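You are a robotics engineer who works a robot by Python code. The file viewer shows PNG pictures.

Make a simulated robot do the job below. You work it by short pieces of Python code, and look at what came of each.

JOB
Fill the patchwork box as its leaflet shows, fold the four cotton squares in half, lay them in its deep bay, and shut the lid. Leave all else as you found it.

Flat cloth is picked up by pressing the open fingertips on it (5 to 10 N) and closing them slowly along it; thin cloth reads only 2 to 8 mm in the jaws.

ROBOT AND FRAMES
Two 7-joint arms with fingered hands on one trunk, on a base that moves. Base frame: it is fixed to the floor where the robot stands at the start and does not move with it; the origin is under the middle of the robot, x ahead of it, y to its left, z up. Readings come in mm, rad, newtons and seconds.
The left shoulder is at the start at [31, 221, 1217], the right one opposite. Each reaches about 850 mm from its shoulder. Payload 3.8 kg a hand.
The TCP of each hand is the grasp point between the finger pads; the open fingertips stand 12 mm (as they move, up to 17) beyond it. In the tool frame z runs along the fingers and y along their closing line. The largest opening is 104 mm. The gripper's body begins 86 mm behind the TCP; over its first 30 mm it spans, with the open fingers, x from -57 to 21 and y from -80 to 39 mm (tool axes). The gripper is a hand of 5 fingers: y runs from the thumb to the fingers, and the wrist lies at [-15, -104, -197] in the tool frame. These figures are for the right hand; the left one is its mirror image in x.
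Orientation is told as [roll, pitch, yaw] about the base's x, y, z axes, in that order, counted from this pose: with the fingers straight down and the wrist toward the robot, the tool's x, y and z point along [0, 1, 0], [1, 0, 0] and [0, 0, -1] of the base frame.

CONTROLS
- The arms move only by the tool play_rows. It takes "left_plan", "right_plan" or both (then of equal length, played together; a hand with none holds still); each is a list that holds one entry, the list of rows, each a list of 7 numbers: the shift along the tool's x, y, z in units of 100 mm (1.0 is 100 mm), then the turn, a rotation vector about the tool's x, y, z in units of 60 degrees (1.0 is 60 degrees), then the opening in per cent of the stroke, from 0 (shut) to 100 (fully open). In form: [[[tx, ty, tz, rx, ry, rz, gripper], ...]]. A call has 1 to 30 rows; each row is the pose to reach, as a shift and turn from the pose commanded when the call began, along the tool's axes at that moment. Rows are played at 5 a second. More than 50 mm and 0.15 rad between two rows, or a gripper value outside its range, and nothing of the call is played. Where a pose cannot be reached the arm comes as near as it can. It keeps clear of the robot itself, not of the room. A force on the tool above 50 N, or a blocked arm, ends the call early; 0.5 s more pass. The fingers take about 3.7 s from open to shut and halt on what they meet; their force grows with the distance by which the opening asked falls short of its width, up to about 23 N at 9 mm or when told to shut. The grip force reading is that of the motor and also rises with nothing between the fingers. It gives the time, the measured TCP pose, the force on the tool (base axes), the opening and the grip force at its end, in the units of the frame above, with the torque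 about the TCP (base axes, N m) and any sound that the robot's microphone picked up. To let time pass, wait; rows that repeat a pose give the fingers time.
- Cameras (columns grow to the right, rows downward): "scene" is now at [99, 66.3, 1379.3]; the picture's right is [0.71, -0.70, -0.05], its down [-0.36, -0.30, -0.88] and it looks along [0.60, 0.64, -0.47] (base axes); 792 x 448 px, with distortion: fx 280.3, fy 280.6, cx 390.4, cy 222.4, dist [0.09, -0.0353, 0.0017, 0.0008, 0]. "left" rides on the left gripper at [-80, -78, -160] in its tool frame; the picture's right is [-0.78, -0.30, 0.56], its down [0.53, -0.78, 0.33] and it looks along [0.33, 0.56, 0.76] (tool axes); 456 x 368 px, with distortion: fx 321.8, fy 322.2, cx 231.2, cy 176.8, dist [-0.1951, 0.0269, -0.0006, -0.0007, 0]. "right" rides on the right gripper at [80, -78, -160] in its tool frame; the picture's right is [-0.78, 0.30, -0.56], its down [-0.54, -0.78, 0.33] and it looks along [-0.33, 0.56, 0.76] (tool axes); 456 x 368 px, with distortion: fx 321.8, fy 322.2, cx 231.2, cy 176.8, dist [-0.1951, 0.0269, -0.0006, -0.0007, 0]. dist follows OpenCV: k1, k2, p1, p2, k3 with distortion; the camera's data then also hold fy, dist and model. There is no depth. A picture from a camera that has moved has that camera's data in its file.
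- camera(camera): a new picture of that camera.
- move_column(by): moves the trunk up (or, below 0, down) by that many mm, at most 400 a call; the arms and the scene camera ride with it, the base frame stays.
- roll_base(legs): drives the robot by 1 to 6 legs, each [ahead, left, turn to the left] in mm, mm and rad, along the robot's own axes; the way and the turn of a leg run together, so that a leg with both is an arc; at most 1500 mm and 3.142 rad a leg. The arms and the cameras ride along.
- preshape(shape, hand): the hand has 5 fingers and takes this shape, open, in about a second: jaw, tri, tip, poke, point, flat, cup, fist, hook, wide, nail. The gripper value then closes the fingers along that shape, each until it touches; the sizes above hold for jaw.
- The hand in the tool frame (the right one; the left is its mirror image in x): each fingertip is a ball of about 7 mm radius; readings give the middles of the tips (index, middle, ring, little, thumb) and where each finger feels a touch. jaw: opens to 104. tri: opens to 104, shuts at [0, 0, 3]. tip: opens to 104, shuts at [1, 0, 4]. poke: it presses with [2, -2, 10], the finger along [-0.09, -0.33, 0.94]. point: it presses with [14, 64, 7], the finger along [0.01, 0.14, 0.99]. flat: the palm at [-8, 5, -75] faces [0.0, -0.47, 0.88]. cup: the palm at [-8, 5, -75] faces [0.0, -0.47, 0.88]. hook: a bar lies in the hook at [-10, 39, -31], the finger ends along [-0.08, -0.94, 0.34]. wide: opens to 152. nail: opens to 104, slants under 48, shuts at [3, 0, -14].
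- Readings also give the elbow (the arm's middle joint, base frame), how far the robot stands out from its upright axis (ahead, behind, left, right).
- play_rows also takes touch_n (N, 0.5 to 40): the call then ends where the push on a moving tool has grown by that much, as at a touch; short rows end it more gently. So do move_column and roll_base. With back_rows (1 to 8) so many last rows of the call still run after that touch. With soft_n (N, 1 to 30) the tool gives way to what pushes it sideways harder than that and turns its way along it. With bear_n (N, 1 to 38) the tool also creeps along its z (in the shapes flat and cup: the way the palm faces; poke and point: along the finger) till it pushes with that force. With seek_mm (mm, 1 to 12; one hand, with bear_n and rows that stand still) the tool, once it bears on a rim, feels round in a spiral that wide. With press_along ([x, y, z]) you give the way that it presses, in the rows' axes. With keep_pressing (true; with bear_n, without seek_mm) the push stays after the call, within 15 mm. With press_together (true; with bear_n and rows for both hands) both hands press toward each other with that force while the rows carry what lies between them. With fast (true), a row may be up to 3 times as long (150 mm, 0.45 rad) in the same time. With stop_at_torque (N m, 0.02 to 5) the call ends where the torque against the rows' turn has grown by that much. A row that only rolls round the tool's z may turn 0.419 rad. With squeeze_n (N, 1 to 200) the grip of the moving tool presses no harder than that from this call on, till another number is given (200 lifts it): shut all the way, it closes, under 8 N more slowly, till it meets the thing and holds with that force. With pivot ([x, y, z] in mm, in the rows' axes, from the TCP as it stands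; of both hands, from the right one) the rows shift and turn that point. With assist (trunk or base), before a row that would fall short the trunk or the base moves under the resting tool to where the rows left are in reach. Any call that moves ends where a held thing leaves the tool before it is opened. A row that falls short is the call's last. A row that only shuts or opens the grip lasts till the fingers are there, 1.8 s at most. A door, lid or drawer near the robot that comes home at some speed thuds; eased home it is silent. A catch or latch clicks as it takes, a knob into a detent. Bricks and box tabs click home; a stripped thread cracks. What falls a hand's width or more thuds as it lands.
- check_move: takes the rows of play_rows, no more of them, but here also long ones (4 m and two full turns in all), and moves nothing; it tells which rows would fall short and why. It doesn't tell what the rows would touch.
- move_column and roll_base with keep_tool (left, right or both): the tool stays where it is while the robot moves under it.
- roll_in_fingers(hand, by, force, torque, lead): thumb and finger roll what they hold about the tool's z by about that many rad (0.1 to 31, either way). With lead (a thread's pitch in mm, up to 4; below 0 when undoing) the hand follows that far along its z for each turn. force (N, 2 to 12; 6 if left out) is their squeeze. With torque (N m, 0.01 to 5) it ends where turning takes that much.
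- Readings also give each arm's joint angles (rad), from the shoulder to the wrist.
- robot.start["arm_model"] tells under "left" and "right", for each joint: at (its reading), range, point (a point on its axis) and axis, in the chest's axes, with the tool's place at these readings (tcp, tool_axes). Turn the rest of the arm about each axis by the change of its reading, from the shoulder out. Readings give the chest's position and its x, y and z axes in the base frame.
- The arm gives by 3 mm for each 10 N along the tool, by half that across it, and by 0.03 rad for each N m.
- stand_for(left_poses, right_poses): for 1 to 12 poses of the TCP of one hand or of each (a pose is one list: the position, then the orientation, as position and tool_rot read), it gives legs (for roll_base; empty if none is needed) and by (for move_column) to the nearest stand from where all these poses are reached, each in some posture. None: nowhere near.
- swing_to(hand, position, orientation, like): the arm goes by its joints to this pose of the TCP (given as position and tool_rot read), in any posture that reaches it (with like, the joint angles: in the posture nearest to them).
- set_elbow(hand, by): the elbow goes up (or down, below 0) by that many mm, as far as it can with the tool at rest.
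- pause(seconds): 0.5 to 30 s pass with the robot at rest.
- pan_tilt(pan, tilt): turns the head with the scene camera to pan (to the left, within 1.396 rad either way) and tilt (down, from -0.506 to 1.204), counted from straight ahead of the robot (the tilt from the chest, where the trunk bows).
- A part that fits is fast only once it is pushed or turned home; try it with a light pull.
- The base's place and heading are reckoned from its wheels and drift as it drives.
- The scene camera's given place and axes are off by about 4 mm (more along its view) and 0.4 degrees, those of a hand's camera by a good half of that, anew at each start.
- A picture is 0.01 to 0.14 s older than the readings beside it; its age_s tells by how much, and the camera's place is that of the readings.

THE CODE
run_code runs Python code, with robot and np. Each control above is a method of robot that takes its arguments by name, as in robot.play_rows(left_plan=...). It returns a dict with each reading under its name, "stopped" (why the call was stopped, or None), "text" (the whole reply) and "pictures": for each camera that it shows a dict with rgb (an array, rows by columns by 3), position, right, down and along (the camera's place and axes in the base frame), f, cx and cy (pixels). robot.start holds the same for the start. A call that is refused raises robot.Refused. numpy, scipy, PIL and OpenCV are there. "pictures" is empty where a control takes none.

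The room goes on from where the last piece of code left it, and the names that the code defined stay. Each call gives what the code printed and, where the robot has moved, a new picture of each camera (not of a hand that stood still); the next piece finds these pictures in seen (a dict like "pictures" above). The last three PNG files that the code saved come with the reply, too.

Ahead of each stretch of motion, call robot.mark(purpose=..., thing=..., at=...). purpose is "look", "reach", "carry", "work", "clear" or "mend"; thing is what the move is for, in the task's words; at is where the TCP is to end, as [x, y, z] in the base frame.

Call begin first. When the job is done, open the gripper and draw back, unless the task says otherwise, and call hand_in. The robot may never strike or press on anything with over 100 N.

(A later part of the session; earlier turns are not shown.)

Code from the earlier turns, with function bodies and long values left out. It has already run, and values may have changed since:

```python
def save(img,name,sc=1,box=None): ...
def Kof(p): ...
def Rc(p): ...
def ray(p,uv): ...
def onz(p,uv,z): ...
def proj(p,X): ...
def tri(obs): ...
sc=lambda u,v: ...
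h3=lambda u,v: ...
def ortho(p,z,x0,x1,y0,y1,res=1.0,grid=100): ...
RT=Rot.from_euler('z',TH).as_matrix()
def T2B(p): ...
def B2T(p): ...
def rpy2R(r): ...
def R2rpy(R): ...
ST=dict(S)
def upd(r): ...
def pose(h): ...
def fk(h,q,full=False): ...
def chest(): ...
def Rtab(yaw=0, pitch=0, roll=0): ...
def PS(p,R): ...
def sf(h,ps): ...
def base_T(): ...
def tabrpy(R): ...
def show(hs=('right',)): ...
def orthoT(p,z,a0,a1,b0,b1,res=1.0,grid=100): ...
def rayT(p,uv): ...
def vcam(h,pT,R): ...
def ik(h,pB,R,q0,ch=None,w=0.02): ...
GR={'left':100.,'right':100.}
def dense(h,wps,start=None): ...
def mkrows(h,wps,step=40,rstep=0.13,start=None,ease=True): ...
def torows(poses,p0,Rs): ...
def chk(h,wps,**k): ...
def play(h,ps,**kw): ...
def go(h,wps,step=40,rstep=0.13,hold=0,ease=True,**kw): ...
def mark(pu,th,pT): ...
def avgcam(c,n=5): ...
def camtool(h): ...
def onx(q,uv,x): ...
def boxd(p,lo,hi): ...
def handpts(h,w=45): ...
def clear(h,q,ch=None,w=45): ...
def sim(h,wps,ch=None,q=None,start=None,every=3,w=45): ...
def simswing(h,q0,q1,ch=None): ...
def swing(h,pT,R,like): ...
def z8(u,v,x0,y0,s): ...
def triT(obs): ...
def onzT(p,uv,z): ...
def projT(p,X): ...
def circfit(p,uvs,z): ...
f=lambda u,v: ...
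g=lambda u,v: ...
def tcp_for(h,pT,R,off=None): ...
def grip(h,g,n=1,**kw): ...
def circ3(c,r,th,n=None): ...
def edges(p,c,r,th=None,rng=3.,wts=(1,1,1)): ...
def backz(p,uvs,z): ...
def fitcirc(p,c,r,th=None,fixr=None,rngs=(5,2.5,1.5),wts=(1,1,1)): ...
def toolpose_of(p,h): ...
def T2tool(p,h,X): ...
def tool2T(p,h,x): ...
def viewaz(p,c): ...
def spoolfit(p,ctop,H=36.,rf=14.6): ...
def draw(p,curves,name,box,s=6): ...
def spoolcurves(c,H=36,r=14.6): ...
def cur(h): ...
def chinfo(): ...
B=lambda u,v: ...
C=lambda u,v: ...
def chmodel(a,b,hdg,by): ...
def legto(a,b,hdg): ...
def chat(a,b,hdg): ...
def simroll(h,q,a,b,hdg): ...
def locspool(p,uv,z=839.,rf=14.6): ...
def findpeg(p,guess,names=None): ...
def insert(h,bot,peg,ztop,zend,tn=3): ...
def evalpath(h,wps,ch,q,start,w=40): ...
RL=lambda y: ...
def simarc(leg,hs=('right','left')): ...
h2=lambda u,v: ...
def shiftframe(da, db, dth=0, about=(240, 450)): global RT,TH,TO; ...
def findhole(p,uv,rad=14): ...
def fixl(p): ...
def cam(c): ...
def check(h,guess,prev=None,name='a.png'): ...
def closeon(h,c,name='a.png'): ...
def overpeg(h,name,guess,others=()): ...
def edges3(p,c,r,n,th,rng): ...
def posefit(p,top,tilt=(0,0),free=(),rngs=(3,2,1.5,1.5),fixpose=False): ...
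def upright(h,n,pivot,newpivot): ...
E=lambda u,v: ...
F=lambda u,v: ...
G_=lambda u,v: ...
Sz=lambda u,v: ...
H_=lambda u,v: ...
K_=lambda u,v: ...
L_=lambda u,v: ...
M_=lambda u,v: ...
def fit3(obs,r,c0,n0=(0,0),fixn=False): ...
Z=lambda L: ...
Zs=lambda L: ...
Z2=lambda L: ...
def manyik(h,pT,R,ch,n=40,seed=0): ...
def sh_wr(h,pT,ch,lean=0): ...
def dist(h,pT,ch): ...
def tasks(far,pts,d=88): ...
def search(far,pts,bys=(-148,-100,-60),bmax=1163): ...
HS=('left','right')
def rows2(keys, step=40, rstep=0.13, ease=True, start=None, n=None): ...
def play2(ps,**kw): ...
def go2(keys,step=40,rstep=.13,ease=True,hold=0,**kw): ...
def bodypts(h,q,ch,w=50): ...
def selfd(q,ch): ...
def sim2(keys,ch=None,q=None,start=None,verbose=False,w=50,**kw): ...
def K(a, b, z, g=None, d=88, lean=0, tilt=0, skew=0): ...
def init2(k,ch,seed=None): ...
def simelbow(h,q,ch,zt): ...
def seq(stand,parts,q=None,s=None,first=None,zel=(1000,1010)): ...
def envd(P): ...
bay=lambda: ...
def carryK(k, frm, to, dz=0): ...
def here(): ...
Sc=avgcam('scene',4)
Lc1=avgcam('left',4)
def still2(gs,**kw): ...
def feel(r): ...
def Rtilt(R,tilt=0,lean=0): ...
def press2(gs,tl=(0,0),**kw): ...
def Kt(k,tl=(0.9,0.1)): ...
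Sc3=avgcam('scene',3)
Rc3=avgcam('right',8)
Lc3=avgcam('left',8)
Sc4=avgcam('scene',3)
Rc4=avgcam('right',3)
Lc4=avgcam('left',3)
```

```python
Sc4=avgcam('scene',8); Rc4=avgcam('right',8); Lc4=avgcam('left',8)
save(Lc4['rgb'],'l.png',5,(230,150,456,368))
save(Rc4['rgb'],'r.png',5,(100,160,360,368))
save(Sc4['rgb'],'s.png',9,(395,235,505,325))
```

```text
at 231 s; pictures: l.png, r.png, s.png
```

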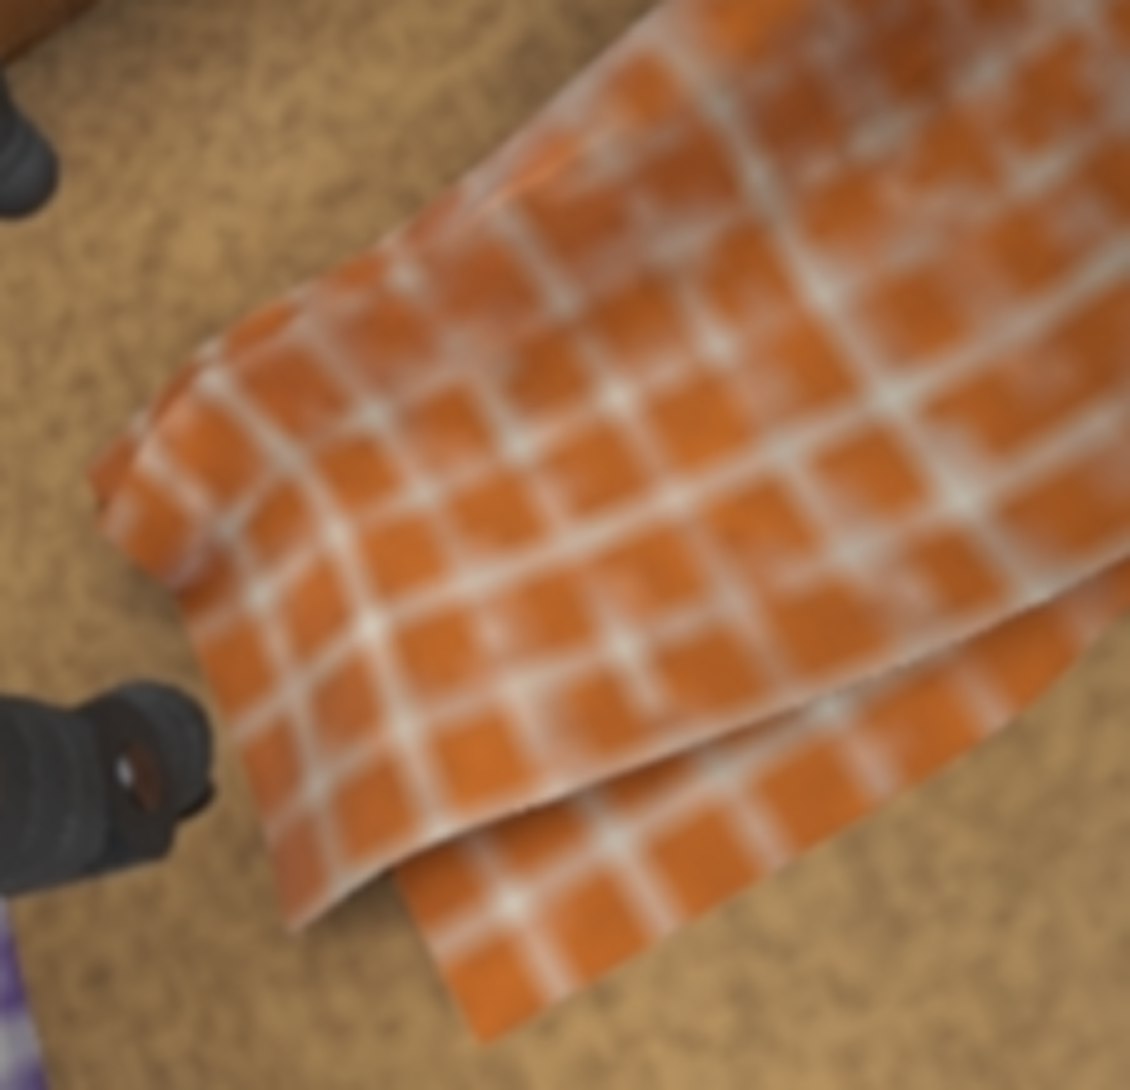

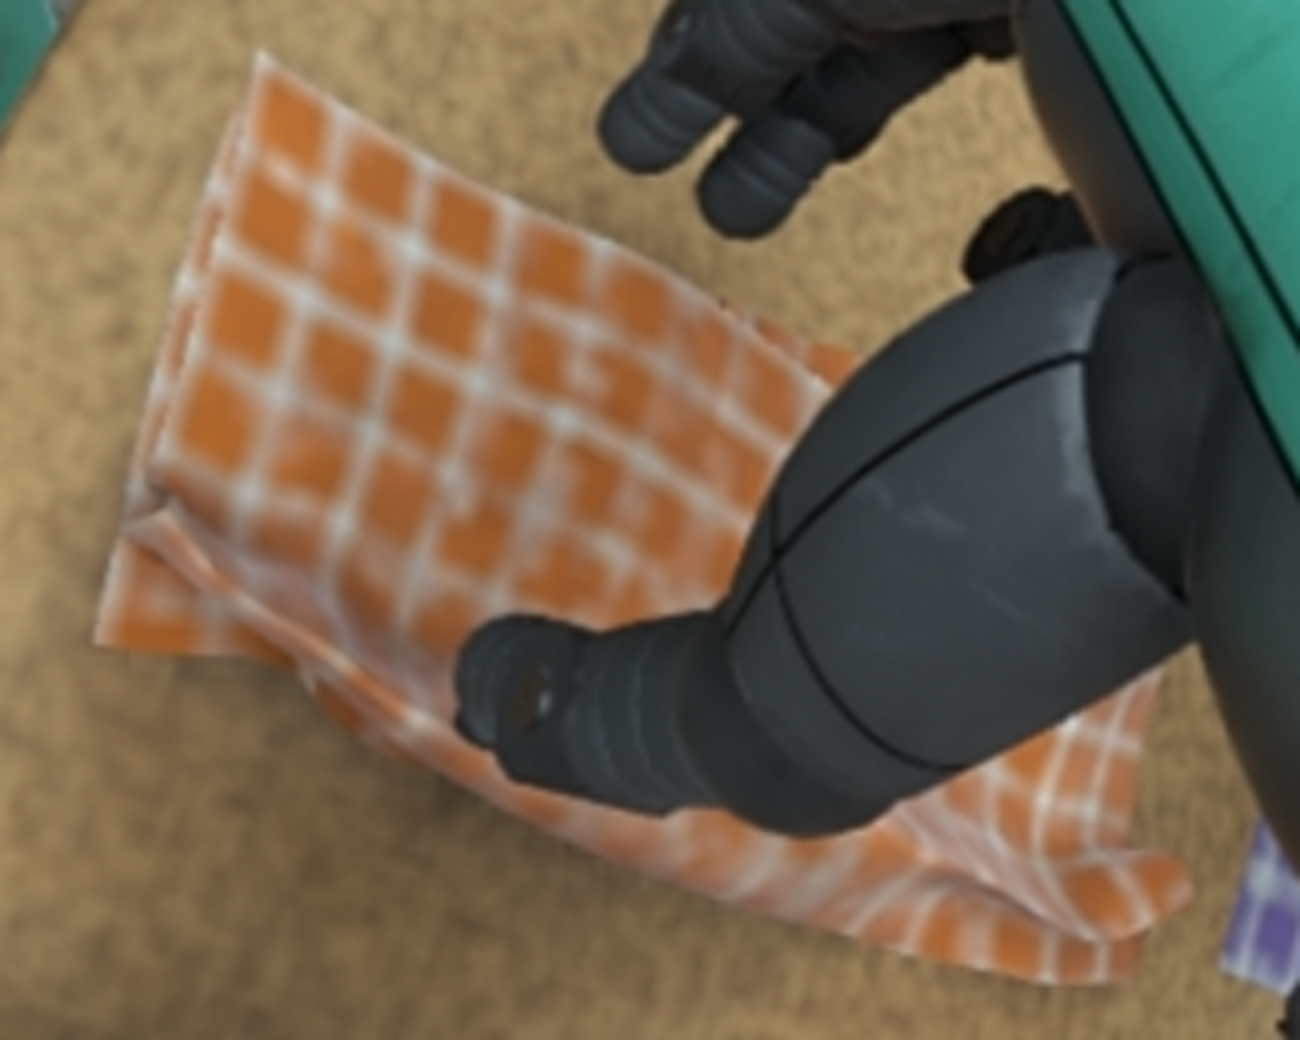

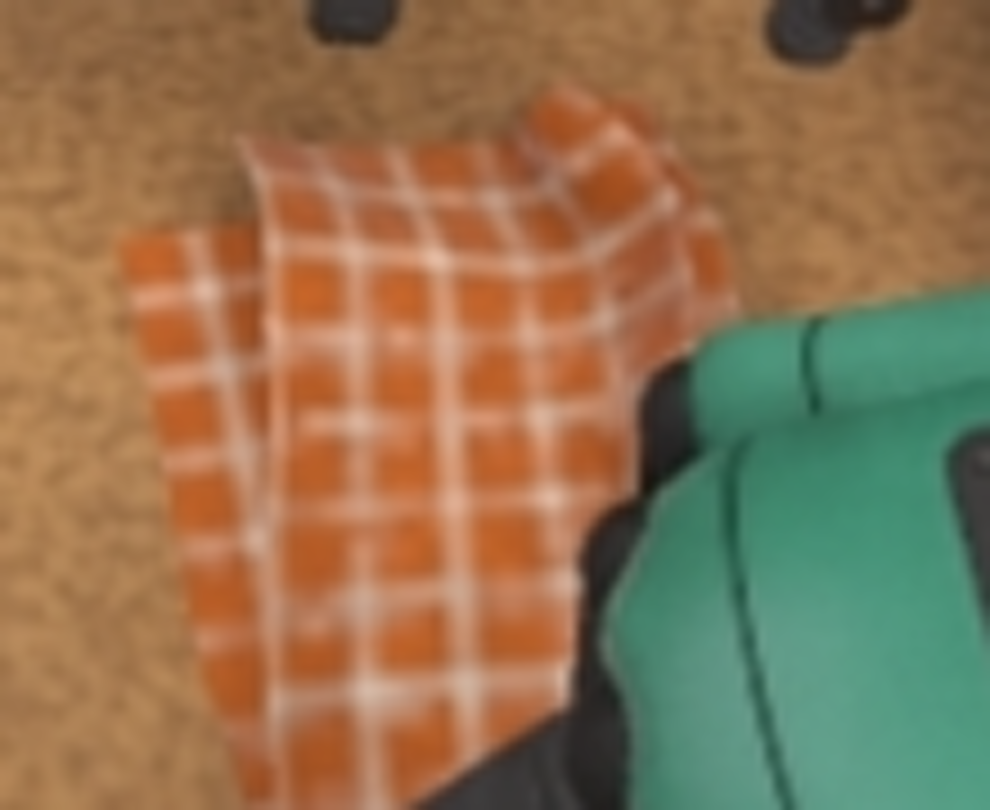

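```python
save(orthoT(Lc4,805,80,340,760,960,0.35,20),'o.png')
print(triT([(Lc4,z8(295,930,230,150,5)),(Sc4,z8(240,140,395,235,9))]),triT([(Lc4,z8(485,1043,230,150,5)),(Sc4,z8(120,237,395,235,9))]))
print(triT([(Lc4,z8(110,530,230,150,5)),(Sc4,z8(560,88,395,235,9))]))
ch=chest()
for ln in (0,4,7):
    k=K(441,937,811,45,lean=ln,skew=-3)
    for h in HS:
        q,e,er,el,wr=ik(h,T2B(k[h][0]),k[h][1],ST[h+'_joint angles'],ch); print(ln,h,round(e),q,el,clear(h,q,ch))
```

```text
(array([252.82, 895.74, 831.97]), [2.9, 2.9]) (array([238.89, 919.51, 819.12]), [3.6, 3.6])
(array([247.76, 838.41, 853.15]), [1.8, 1.8])
0 left 0 [ 1.44  0.34 -0.67  0.34  1.37 -1.4  -1.43] [ 229.16 1103.51 1046.33] ((122, 'table'), (0, 'table', 0))
0 right 0 [ 1.43 -0.24 -1.27  0.65  1.68 -1.24 -1.17] [  57.63  714.63 1032.59] ((58, 'lid'), (0, 'table', 0))
4 left 0 [ 1.31  0.44 -0.65  0.63  1.37 -1.36 -1.33] [ 221.9  1136.9  1015.38] ((123, 'table'), (-1, 'table', 0))
4 right 0 [ 1.41 -0.17 -1.29  0.81  1.62 -1.18 -1.12] [  53.07  693.04 1022.89] ((59, 'lid'), (-1, 'table', 0))
7 left 0 [ 1.25  0.49 -0.64  0.76  1.36 -1.33 -1.29] [ 216.61 1152.23 1002.78] ((123, 'table'), (-1, 'table', 0))
7 right 0 [ 1.39 -0.12 -1.29  0.91  1.58 -1.14 -1.09] [  49.36  680.19 1017.12] ((61, 'box'), (-1, 'table', 0))
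at 231 s; pictures: o.png
```

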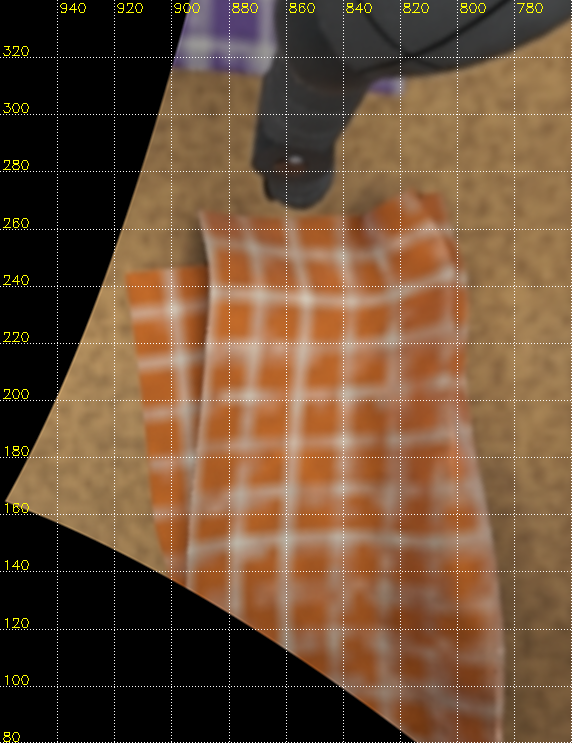

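```python
def chk2(keys,**k):
    ps=rows2(keys,**k); n=len(ps['left'])
    idx=[int(i) for i in np.linspace(0,n-1,min(n,30))]
    r=robot.check_move(**{h+'_plan':[torows([ps[h][i] for i in idx],*pose(h))] for h in HS}); print(n,r['text'])
keys=[K(270,905,890,52,lean=3),Kt(K(441,932,850,45,lean=5,skew=-3))]
sim2(keys); chk2(keys+[Kt(K(441,932,811,45,lean=5,skew=-3))])
```

```text
left {'e': 0, 'arm': (77, 'table'), 'hand': (72, 'box', 3), 'q4': [0.74, 2.05], 'q6': 1.43, 'dq': 0.29, 'el': [223.0, 1146.0, 1020.0]} [1.32, 0.48, -0.63, 0.74, 1.36, -1.4, -1.25]
   right {'e': 0, 'arm': (58, 'lid'), 'hand': (999,), 'q4': [0.9, 2.26], 'q6': 1.24, 'dq': 0.25, 'el': [55.0, 678.0, 1037.0]} [1.46, -0.12, -1.27, 0.9, 1.63, -1.21, -1.05]
   self [70 84 17] rows 9
11 every row is in reach
left fingertips at the last pose, as now bent (base frame): [[520.0, 1038.0, 808.0], [536.0, 1044.0, 809.0], [531.0, 1091.0, 870.0], [540.0, 1096.0, 877.0], [503.0, 1114.0, 808.0]]
right fingertips at the last pose, as now bent (base frame): [[329.0, 1050.0, 805.0], [346.0, 1056.0, 807.0], [372.0, 1018.0, 867.0], [382.0, 1020.0, 875.0], [364.0, 981.0, 807.0]]
at 231 s; pictures: scene
```

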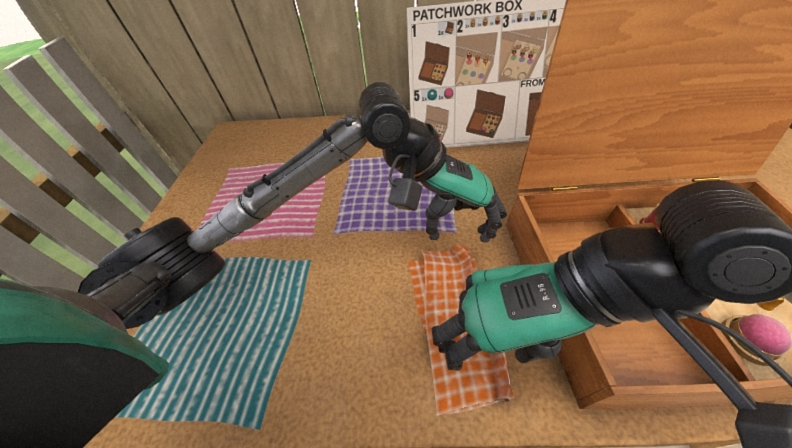

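```python
mark('reach','cotton square (purple)',[441,932,850])
go2(keys)
show(HS)
Rc5=avgcam('right',3); Lc5=avgcam('left',3); Sc5=avgcam('scene',3)
save(np.hstack([orthoT(Rc5,802,270,620,770,1110,0.6,50),orthoT(Lc5,802,270,620,770,1110,0.6,50)]),'o.png')
save(np.hstack([orthoT(Sc,802,270,620,770,1110,0.6,50),orthoT(Lc1,802,270,620,770,1110,0.6,50)]),'o2.png')
```

```text
stopped: None | t 233.6 | base (array([-196.96,  957.49]), np.float64(-22.5)) | chest [-176.36  944.84 1118.5 ] | travel [-193.0, 263.0]
left [528.58 927.19 850.9 ] ypr [-92.67  -1.2    4.98] w 46.9 gf 0.0 F [ 0.05 -0.13  0.1 ] elbow [ 222.24 1147.83 1019.  ] q [1.309, 0.476, -0.613, 0.752, 1.356, -1.407, -1.243]
right [353.24 937.42 849.7 ] ypr [87.18 -0.29 -4.7 ] w 48.0 gf 0.0 F [ 0.41 -0.06  0.6 ] elbow [  57.82  675.52 1048.  ] q [1.51, -0.113, -1.361, 0.892, 1.745, -1.173, -1.066]
at 234 s; pictures: scene, right, left, o.png, o2.png
```

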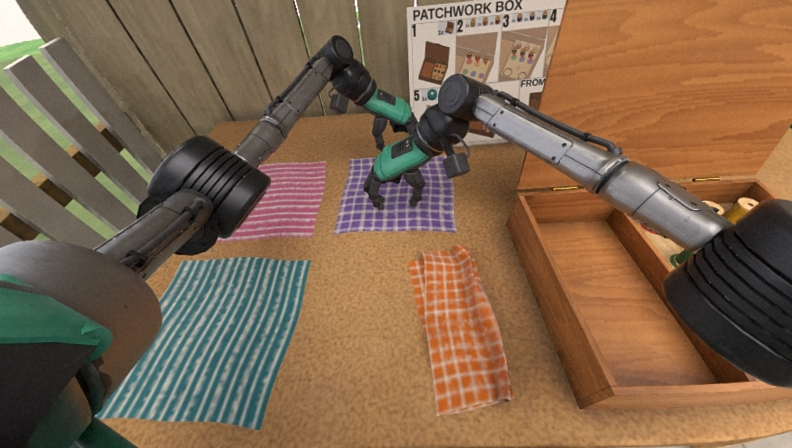

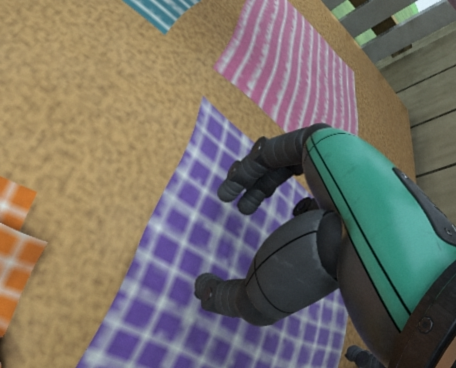

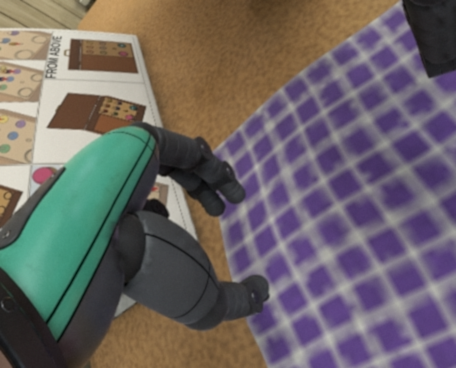

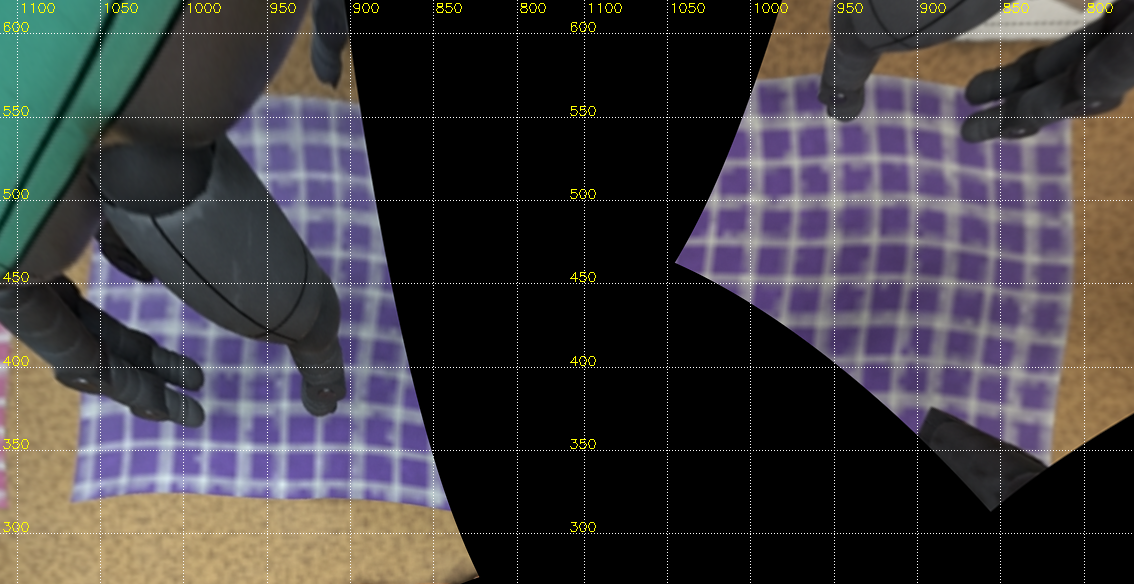

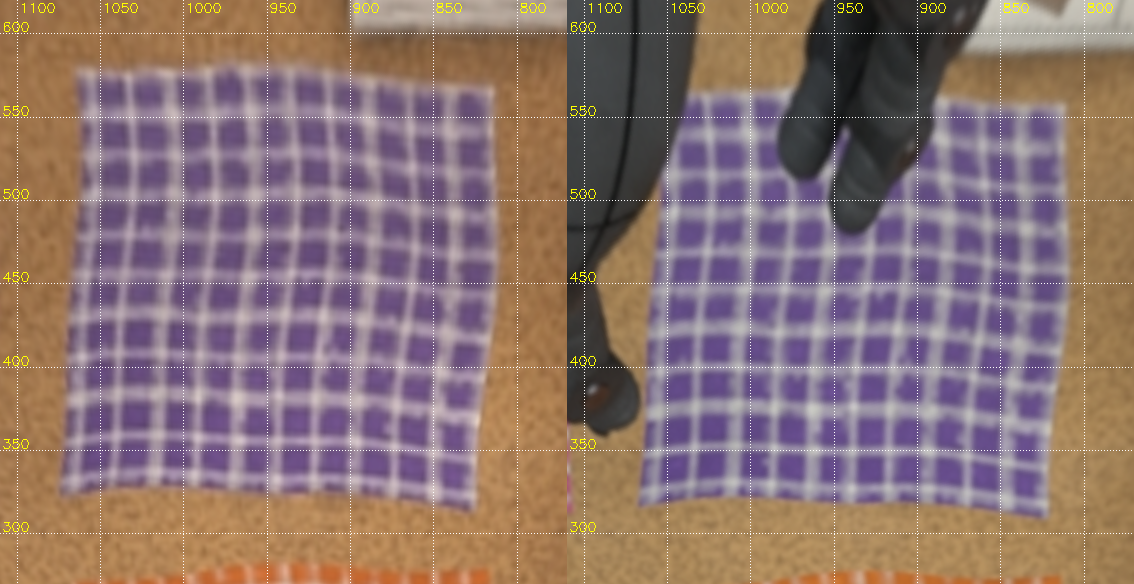

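```python
def lever(r,h):
    F=RT.T@np.array(r[h+'_wrist_force']); T=RT.T@np.array(r[h+'_wrist_torque'])-TQ0[h]
    return (T[0]-0.010*F[1])/max(F[2],1)*1000,F[2],T[0]-0.010*F[1]
def tiltfix(r,bias=0.2,gain=1/0.45,lim=1.0):
    out=[]
    for h,s in zip(HS,(1,-1)):
        lv,F,t=lever(r,h); half=r[h+'_gripper_width']/2+7
        out.append(float(np.clip(-(t-s*bias*half*F/1000)*gain,-lim,lim))); print('  ',h,'lever %.0f of %.0f F %.1f w %.1f -> tilt %.2f'%(lv,half,F,r[h+'_gripper_width'],out[-1]))
    return out
TQ0={h:RT.T@np.array(ST[h+'_wrist_torque']) for h in HS}; print(TQ0)
mark('reach','cotton square (purple)',[446.5,936,811])
go2([Kt(K(446.5,936,828,45,lean=5,skew=-3.8,d=89.7),(1.0,-0.2)),Kt(K(446.5,936,815,45,lean=5,skew=-3.8,d=89.7),(1.0,-0.2))],step=20)
r=still2([45]*4,bear_n=9)
show(HS); feel(r); tl=tiltfix(r)
```

```text
{'left': array([0.  , 0.01, 0.  ]), 'right': array([-0.04,  0.06,  0.03])}
stopped: None | t 235.8 | base (array([-196.96,  957.49]), np.float64(-22.5)) | chest [-178.89  945.04 1119.5 ] | travel [-193.0, 263.0]
left [535.58 929.87 811.7 ] ypr [-94.1   -0.46   5.61] w 46.9 gf 0.0 F [0.43 0.25 8.7 ] elbow [ 224.29 1124.25 1023.9 ] q [1.34, 0.401, -0.625, 0.536, 1.346, -1.351, -1.408]
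right [356.91 942.48 811.3 ] ypr [86.09 -0.52 -5.21] w 46.6 gf 0.0 F [-0.39 -0.16 11.4 ] elbow [  56.47  687.94 1037.9 ] q [1.473, -0.152, -1.436, 0.805, 1.787, -1.087, -1.129]
  left touch [None, None, None, None, [-3.0, -36.0, 12.0]] tq [ 0.33  0.03 -0.03] tips [[-7.4, 30.2, 3.7], [7.6, 30.4, 4.1], [1.2, -31.3, 2.7]]
  right touch [[12.0, 31.0, 11.0], None, None, None, [4.0, -36.0, 12.0]] tq [-0.02  0.12  0.02] tips [[8.9, 30.1, 4.4], [-9.6, 30.5, 3.5], [-0.2, -31.4, 2.8]]
   left lever 37 of 30 F 8.7 w 46.9 -> tilt -0.60
   right lever 2 of 30 F 11.4 w 46.6 -> tilt -0.21
at 236 s; pictures: scene, right, left
```

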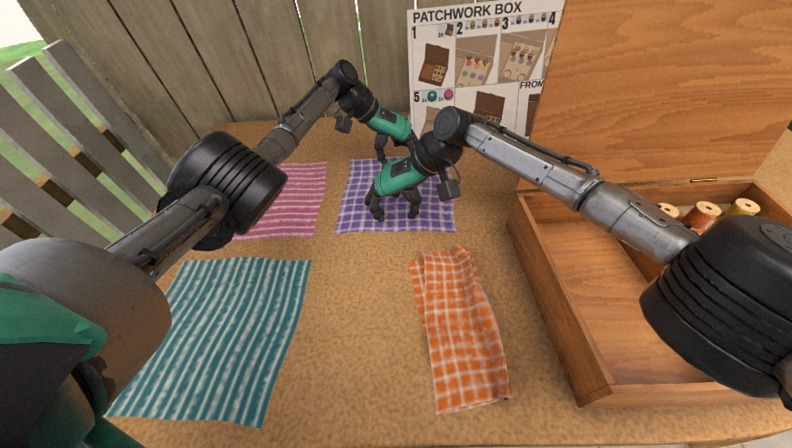

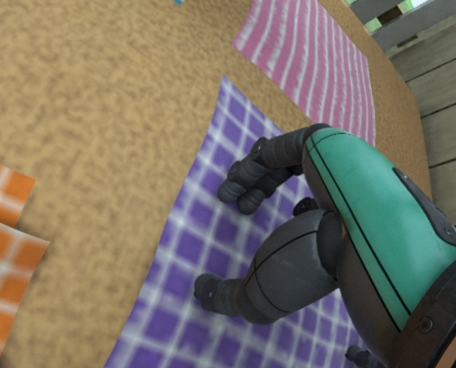

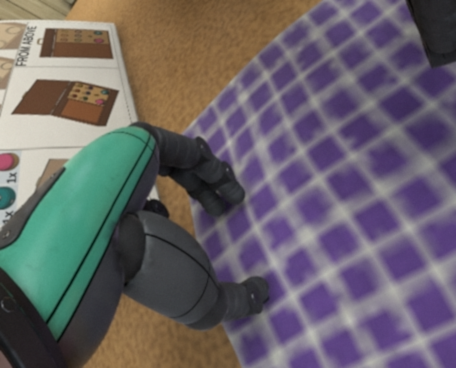

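```python
mark('work','cotton square (purple)',[446.5,936,811])
r=press2([45]*2,(-1.1,-0.1),bear_n=9); feel(r); tl=tiltfix(r)
if abs(tl[0])>0.35 or abs(tl[1])>0.35:
    r=press2([45]*2,tl,bear_n=9); feel(r); tl=tiltfix(r)
r=still2([41,37,33],bear_n=9); feel(r); tl=tiltfix(r); print(r.get('left_mean force'),r.get('right_mean force'))
Rc6=avgcam('right',3); Lc6=avgcam('left',3)
save(np.hstack([orthoT(Rc6,802,270,620,770,1110,0.6,50),orthoT(Lc6,802,270,620,770,1110,0.6,50)]),'o.png')
save(np.hstack([Rc6['rgb'][60:368,100:400],Lc6['rgb'][60:368,60:360]]),'h.png',2.5)
```

```text
left touch [[-12.0, 32.0, 12.0], None, None, None, [-4.0, -35.0, 12.0]] tq [-0.21  0.11 -0.06] tips [[-9.8, 30.1, 3.7], [7.6, 30.4, 4.1], [-0.1, -30.5, 3.6]]
  right touch [[13.0, 32.0, 12.0], None, None, None, [4.0, -34.0, 12.0]] tq [-0.07  0.05 -0.05] tips [[8.9, 30.1, 4.4], [-9.6, 30.5, 3.5], [-0.2, -30.7, 2.1]]
   left lever -33 of 30 F 6.8 w 47.0 -> tilt 0.59
   right lever -2 of 30 F 8.0 w 47.0 -> tilt -0.07
  left touch [None, None, None, None, [-5.0, -34.0, 12.0]] tq [0.1 0.1 0. ] tips [[-9.8, 30.1, 3.7], [7.6, 30.4, 4.1], [-0.8, -31.5, 3.4]]
  right touch [[12.0, 31.0, 12.0], None, None, None, [3.0, -35.0, 12.0]] tq [0.12 0.16 0.05] tips [[8.9, 30.1, 4.4], [-9.6, 30.5, 3.5], [0.1, -31.4, 3.4]]
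   left lever 10 of 30 F 9.5 w 46.5 -> tilt -0.07
   right lever 18 of 30 F 9.9 w 46.1 -> tilt -0.52
  left touch [[-13.0, 30.0, 13.0], None, None, None, [-4.0, -24.0, 12.0]] tq [-0.16  0.12  0.01] tips [[-9.7, 27.3, 3.6], [8.6, 22.0, 3.0], [0.1, -20.8, 2.5]]
  right touch [[13.0, 24.0, 12.0], None, None, None, [5.0, -24.0, 13.0]] tq [0.06 0.12 0.01] tips [[8.2, 21.6, 2.7], [-8.7, 24.1, 4.3], [0.0, -21.0, 2.2]]
   left lever -17 of 24 F 8.8 w 33.5 -> tilt 0.42
   right lever 9 of 23 F 10.2 w 32.2 -> tilt -0.31
[0.21, -2.25, 8.37] [-0.02, 2.47, 8.04]
at 239 s; pictures: scene, right, left, o.png, h.png
```

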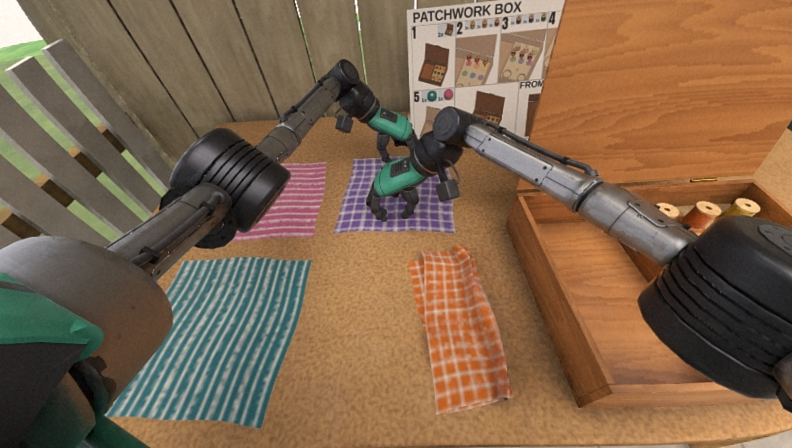

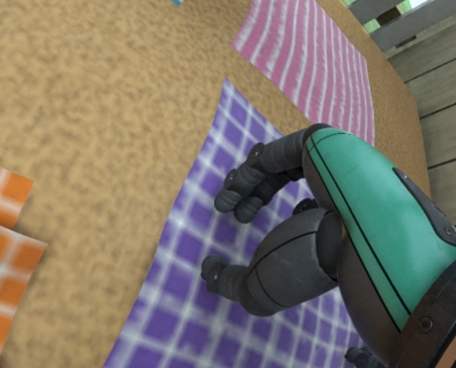

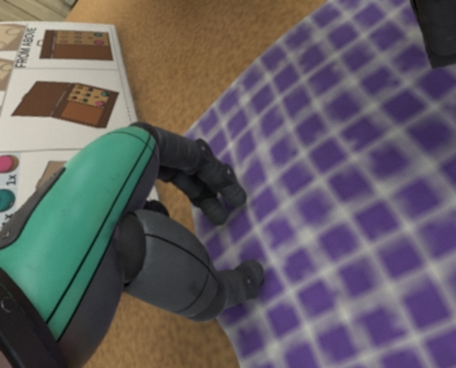

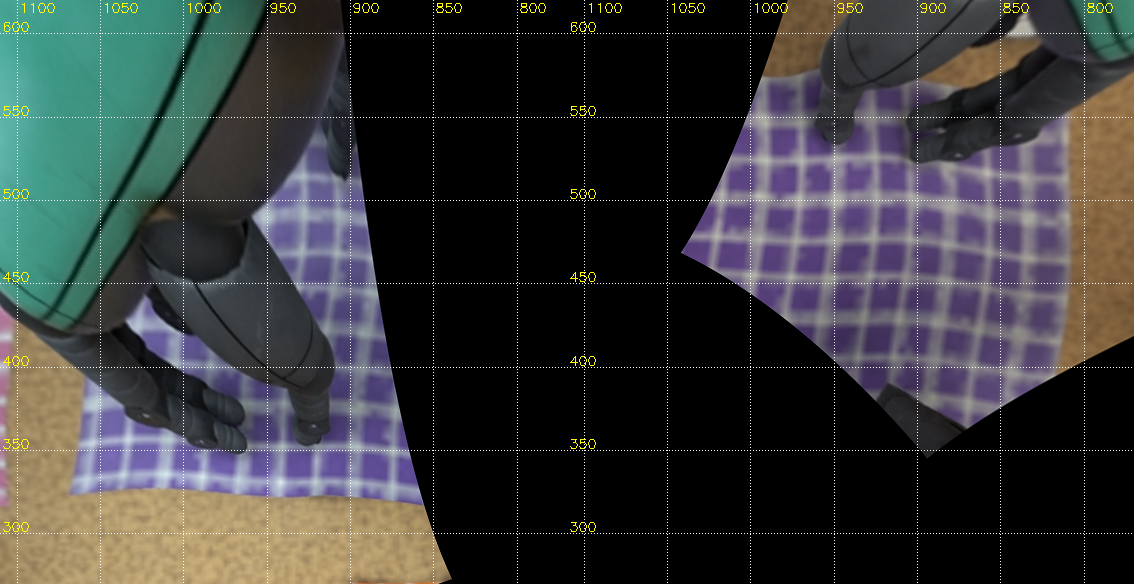

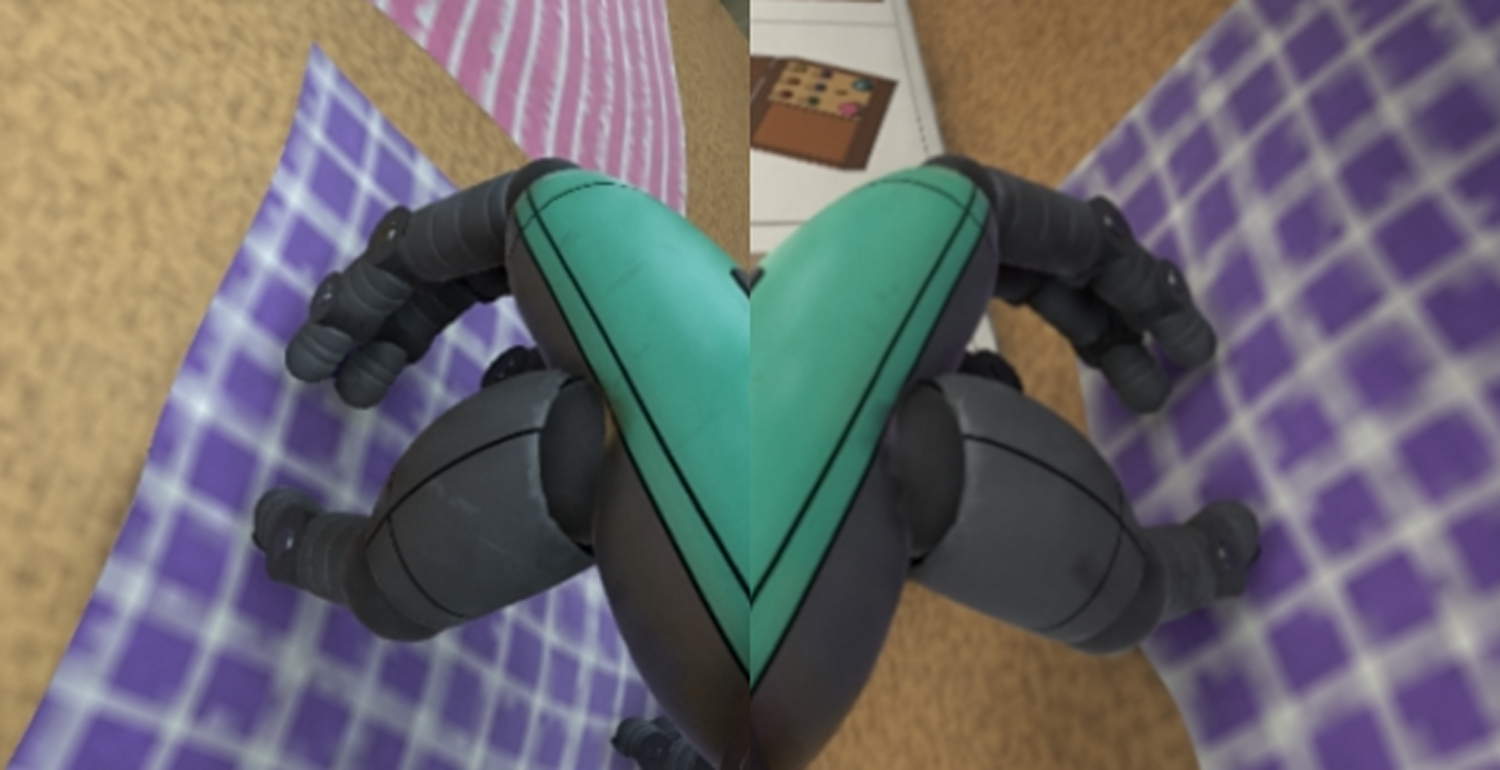

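```python
for h in HS: GR[h]=33
mark('mend','cotton square (purple)',[446.5,937,811])
kp=lambda z,g:Kt(K(447.5,937,z,g,lean=5,skew=-3.8,d=89.7),(0.7,-0.55))
go2([kp(819,37)]); still2([78]); go2([kp(814,78)])
r=still2([78]*3,bear_n=8); feel(r); tl=tiltfix(r,gain=1/0.6)
if max(map(abs,tl))>0.3:
    r=press2([78]*2,tl,bear_n=8); feel(r); tl=tiltfix(r,gain=1/0.6)
r=still2([73,68,63,58,53],bear_n=8); feel(r); tl=tiltfix(r); print(r.get('left_mean force'),r.get('right_mean force'))
Rc6=avgcam('right',3); Lc6=avgcam('left',3)
save(np.hstack([orthoT(Rc6,802,270,620,770,1110,0.6,50),orthoT(Lc6,802,270,620,770,1110,0.6,50)]),'o.png')
save(np.hstack([Rc6['rgb'][60:368,100:400],Lc6['rgb'][60:368,60:360]]),'h.png',2.5)
```

```text
left touch [None, None, None, None, [-4.0, -56.0, 10.0]] tq [0.33 0.02 0.06] tips [[-9.1, 48.6, 3.2], [9.4, 47.8, 3.5], [0.2, -48.9, 2.7]]
  right touch [[13.0, 52.0, 11.0], None, None, None, None] tq [-0.13  0.07  0.02] tips [[7.5, 48.2, 3.7], [-8.5, 48.4, 3.7], [-1.3, -49.7, 3.0]]
   left lever 50 of 47 F 6.5 w 80.4 -> tilt -0.44
   right lever -12 of 48 F 7.5 w 81.6 -> tilt 0.03
  left touch [None, None, None, None, [-4.0, -55.0, 10.0]] tq [0.22 0.06 0.05] tips [[-9.1, 48.6, 3.2], [9.4, 47.8, 3.5], [0.2, -48.9, 2.7]]
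  right touch [[13.0, 51.0, 12.0], None, None, None, None] tq [-0.    0.07  0.06] tips [[7.5, 48.2, 3.7], [-8.5, 48.4, 3.7], [-0.4, -49.4, 2.5]]
   left lever 25 of 48 F 8.2 w 81.5 -> tilt -0.21
   right lever 8 of 46 F 6.8 w 78.5 -> tilt -0.19
STOPPED stopped in row 5 (left hand): the held thing left the tool; the commanded pose is now the measured one
  left touch [None, None, None, None, [-4.0, -41.0, 11.0]] tq [ 0.05  0.04 -0.01] tips [[-8.9, 35.9, 4.1], [8.3, 33.6, 3.7], [0.2, -36.6, 2.9]]
  right touch [[14.0, 39.0, 12.0], None, None, None, None] tq [0.04 0.05 0.01] tips [[9.6, 35.0, 4.2], [-8.1, 35.2, 4.3], [-0.3, -41.2, 3.4]]
   left lever 28 of 34 F 2.1 w 54.5 -> tilt -0.10
   right lever 40 of 37 F 2.2 w 60.8 -> tilt -0.23
[0.86, -1.8, 7.67] [-0.11, 2.13, 8.17]
at 247 s; pictures: scene, right, left, o.png, h.png
```

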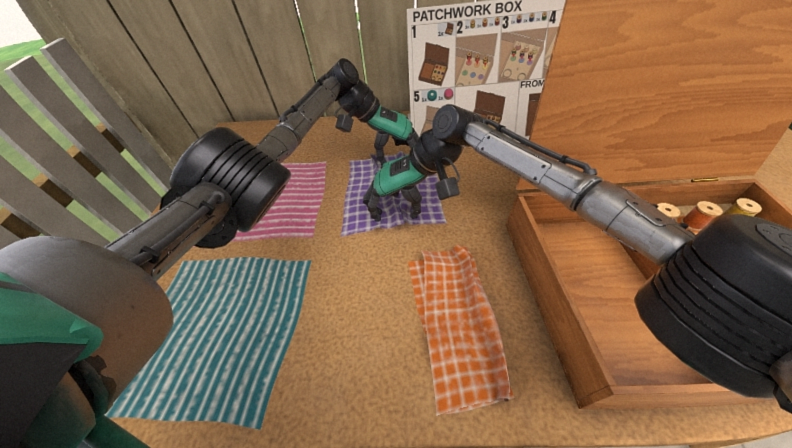

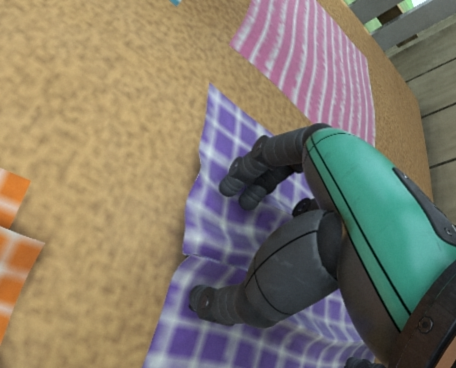

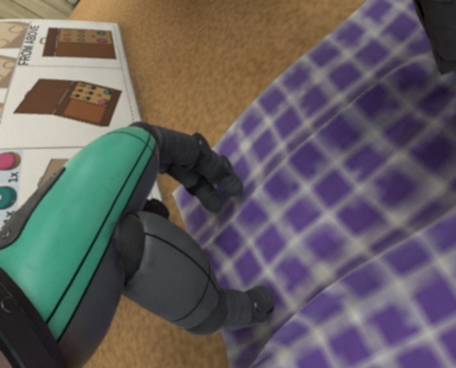

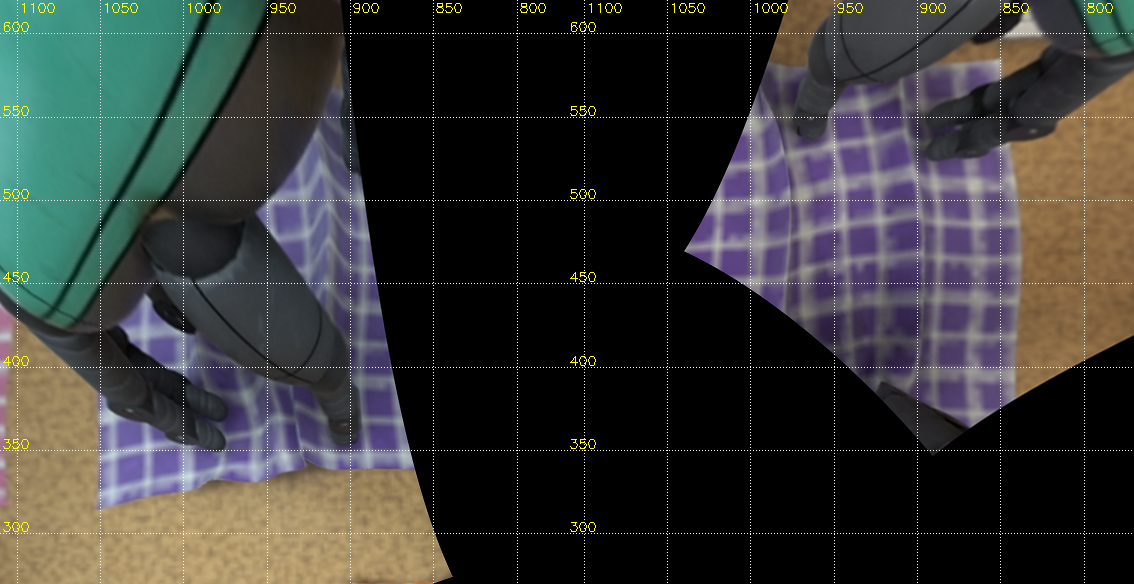

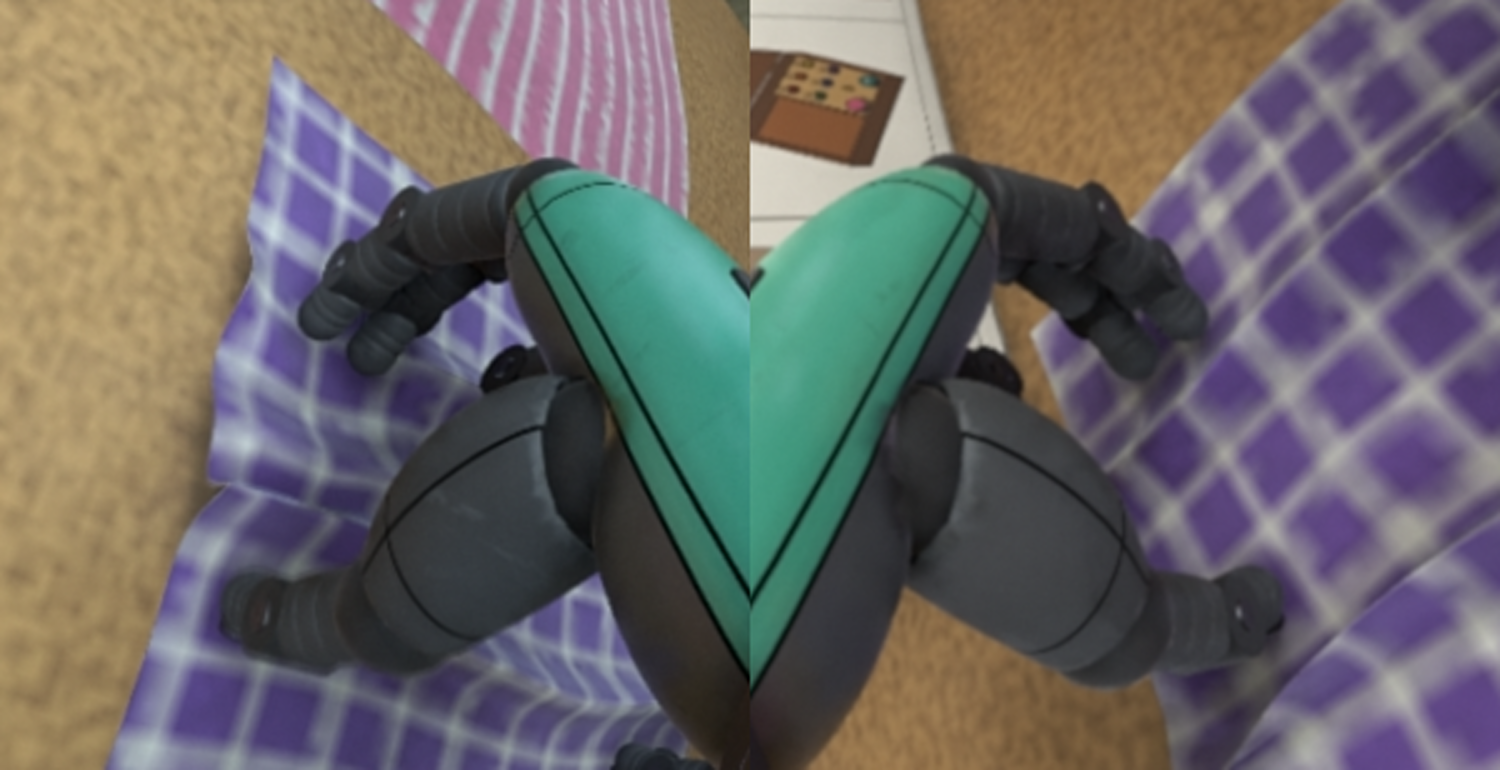

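```python
Sc6=avgcam('scene',8); Lc6=avgcam('left',8); Rc6=avgcam('right',8)
save(np.hstack([Sc5['rgb'][140:250,325:470],Sc6['rgb'][140:250,325:470]]),'s.png',5)
save(Lc6['rgb'],'l.png',3)
save(np.hstack([orthoT(Lc5,802,350,620,790,1060,0.45,50),orthoT(Lc6,802,350,620,790,1060,0.45,50)]),'o.png')
show(HS)
```

```text
stopped: stopped in row 5 (left hand): the held thing left the tool; the commanded pose is now the measured one | t 246.9 | base (array([-196.86,  957.45]), np.float64(-22.5)) | chest [-176.72  944.77 1119.1 ] | travel [-194.0, 263.0]
left [538.21 926.58 812.  ] ypr [-93.87  -1.09   5.21] w 54.5 gf 0.0 F [ 0.38 -1.14  2.1 ] elbow [ 224.4  1119.64 1028.  ] q [1.356, 0.386, -0.613, 0.499, 1.344, -1.353, -1.421]
right [359.07 943.74 811.2 ] ypr [86.21 -0.57 -4.87] w 60.8 gf 0.0 F [ 0.4 -0.6  2.2] elbow [  56.76  691.19 1037.8 ] q [1.47, -0.162, -1.421, 0.791, 1.778, -1.1, -1.133]
at 247 s; pictures: s.png, l.png, o.png
```

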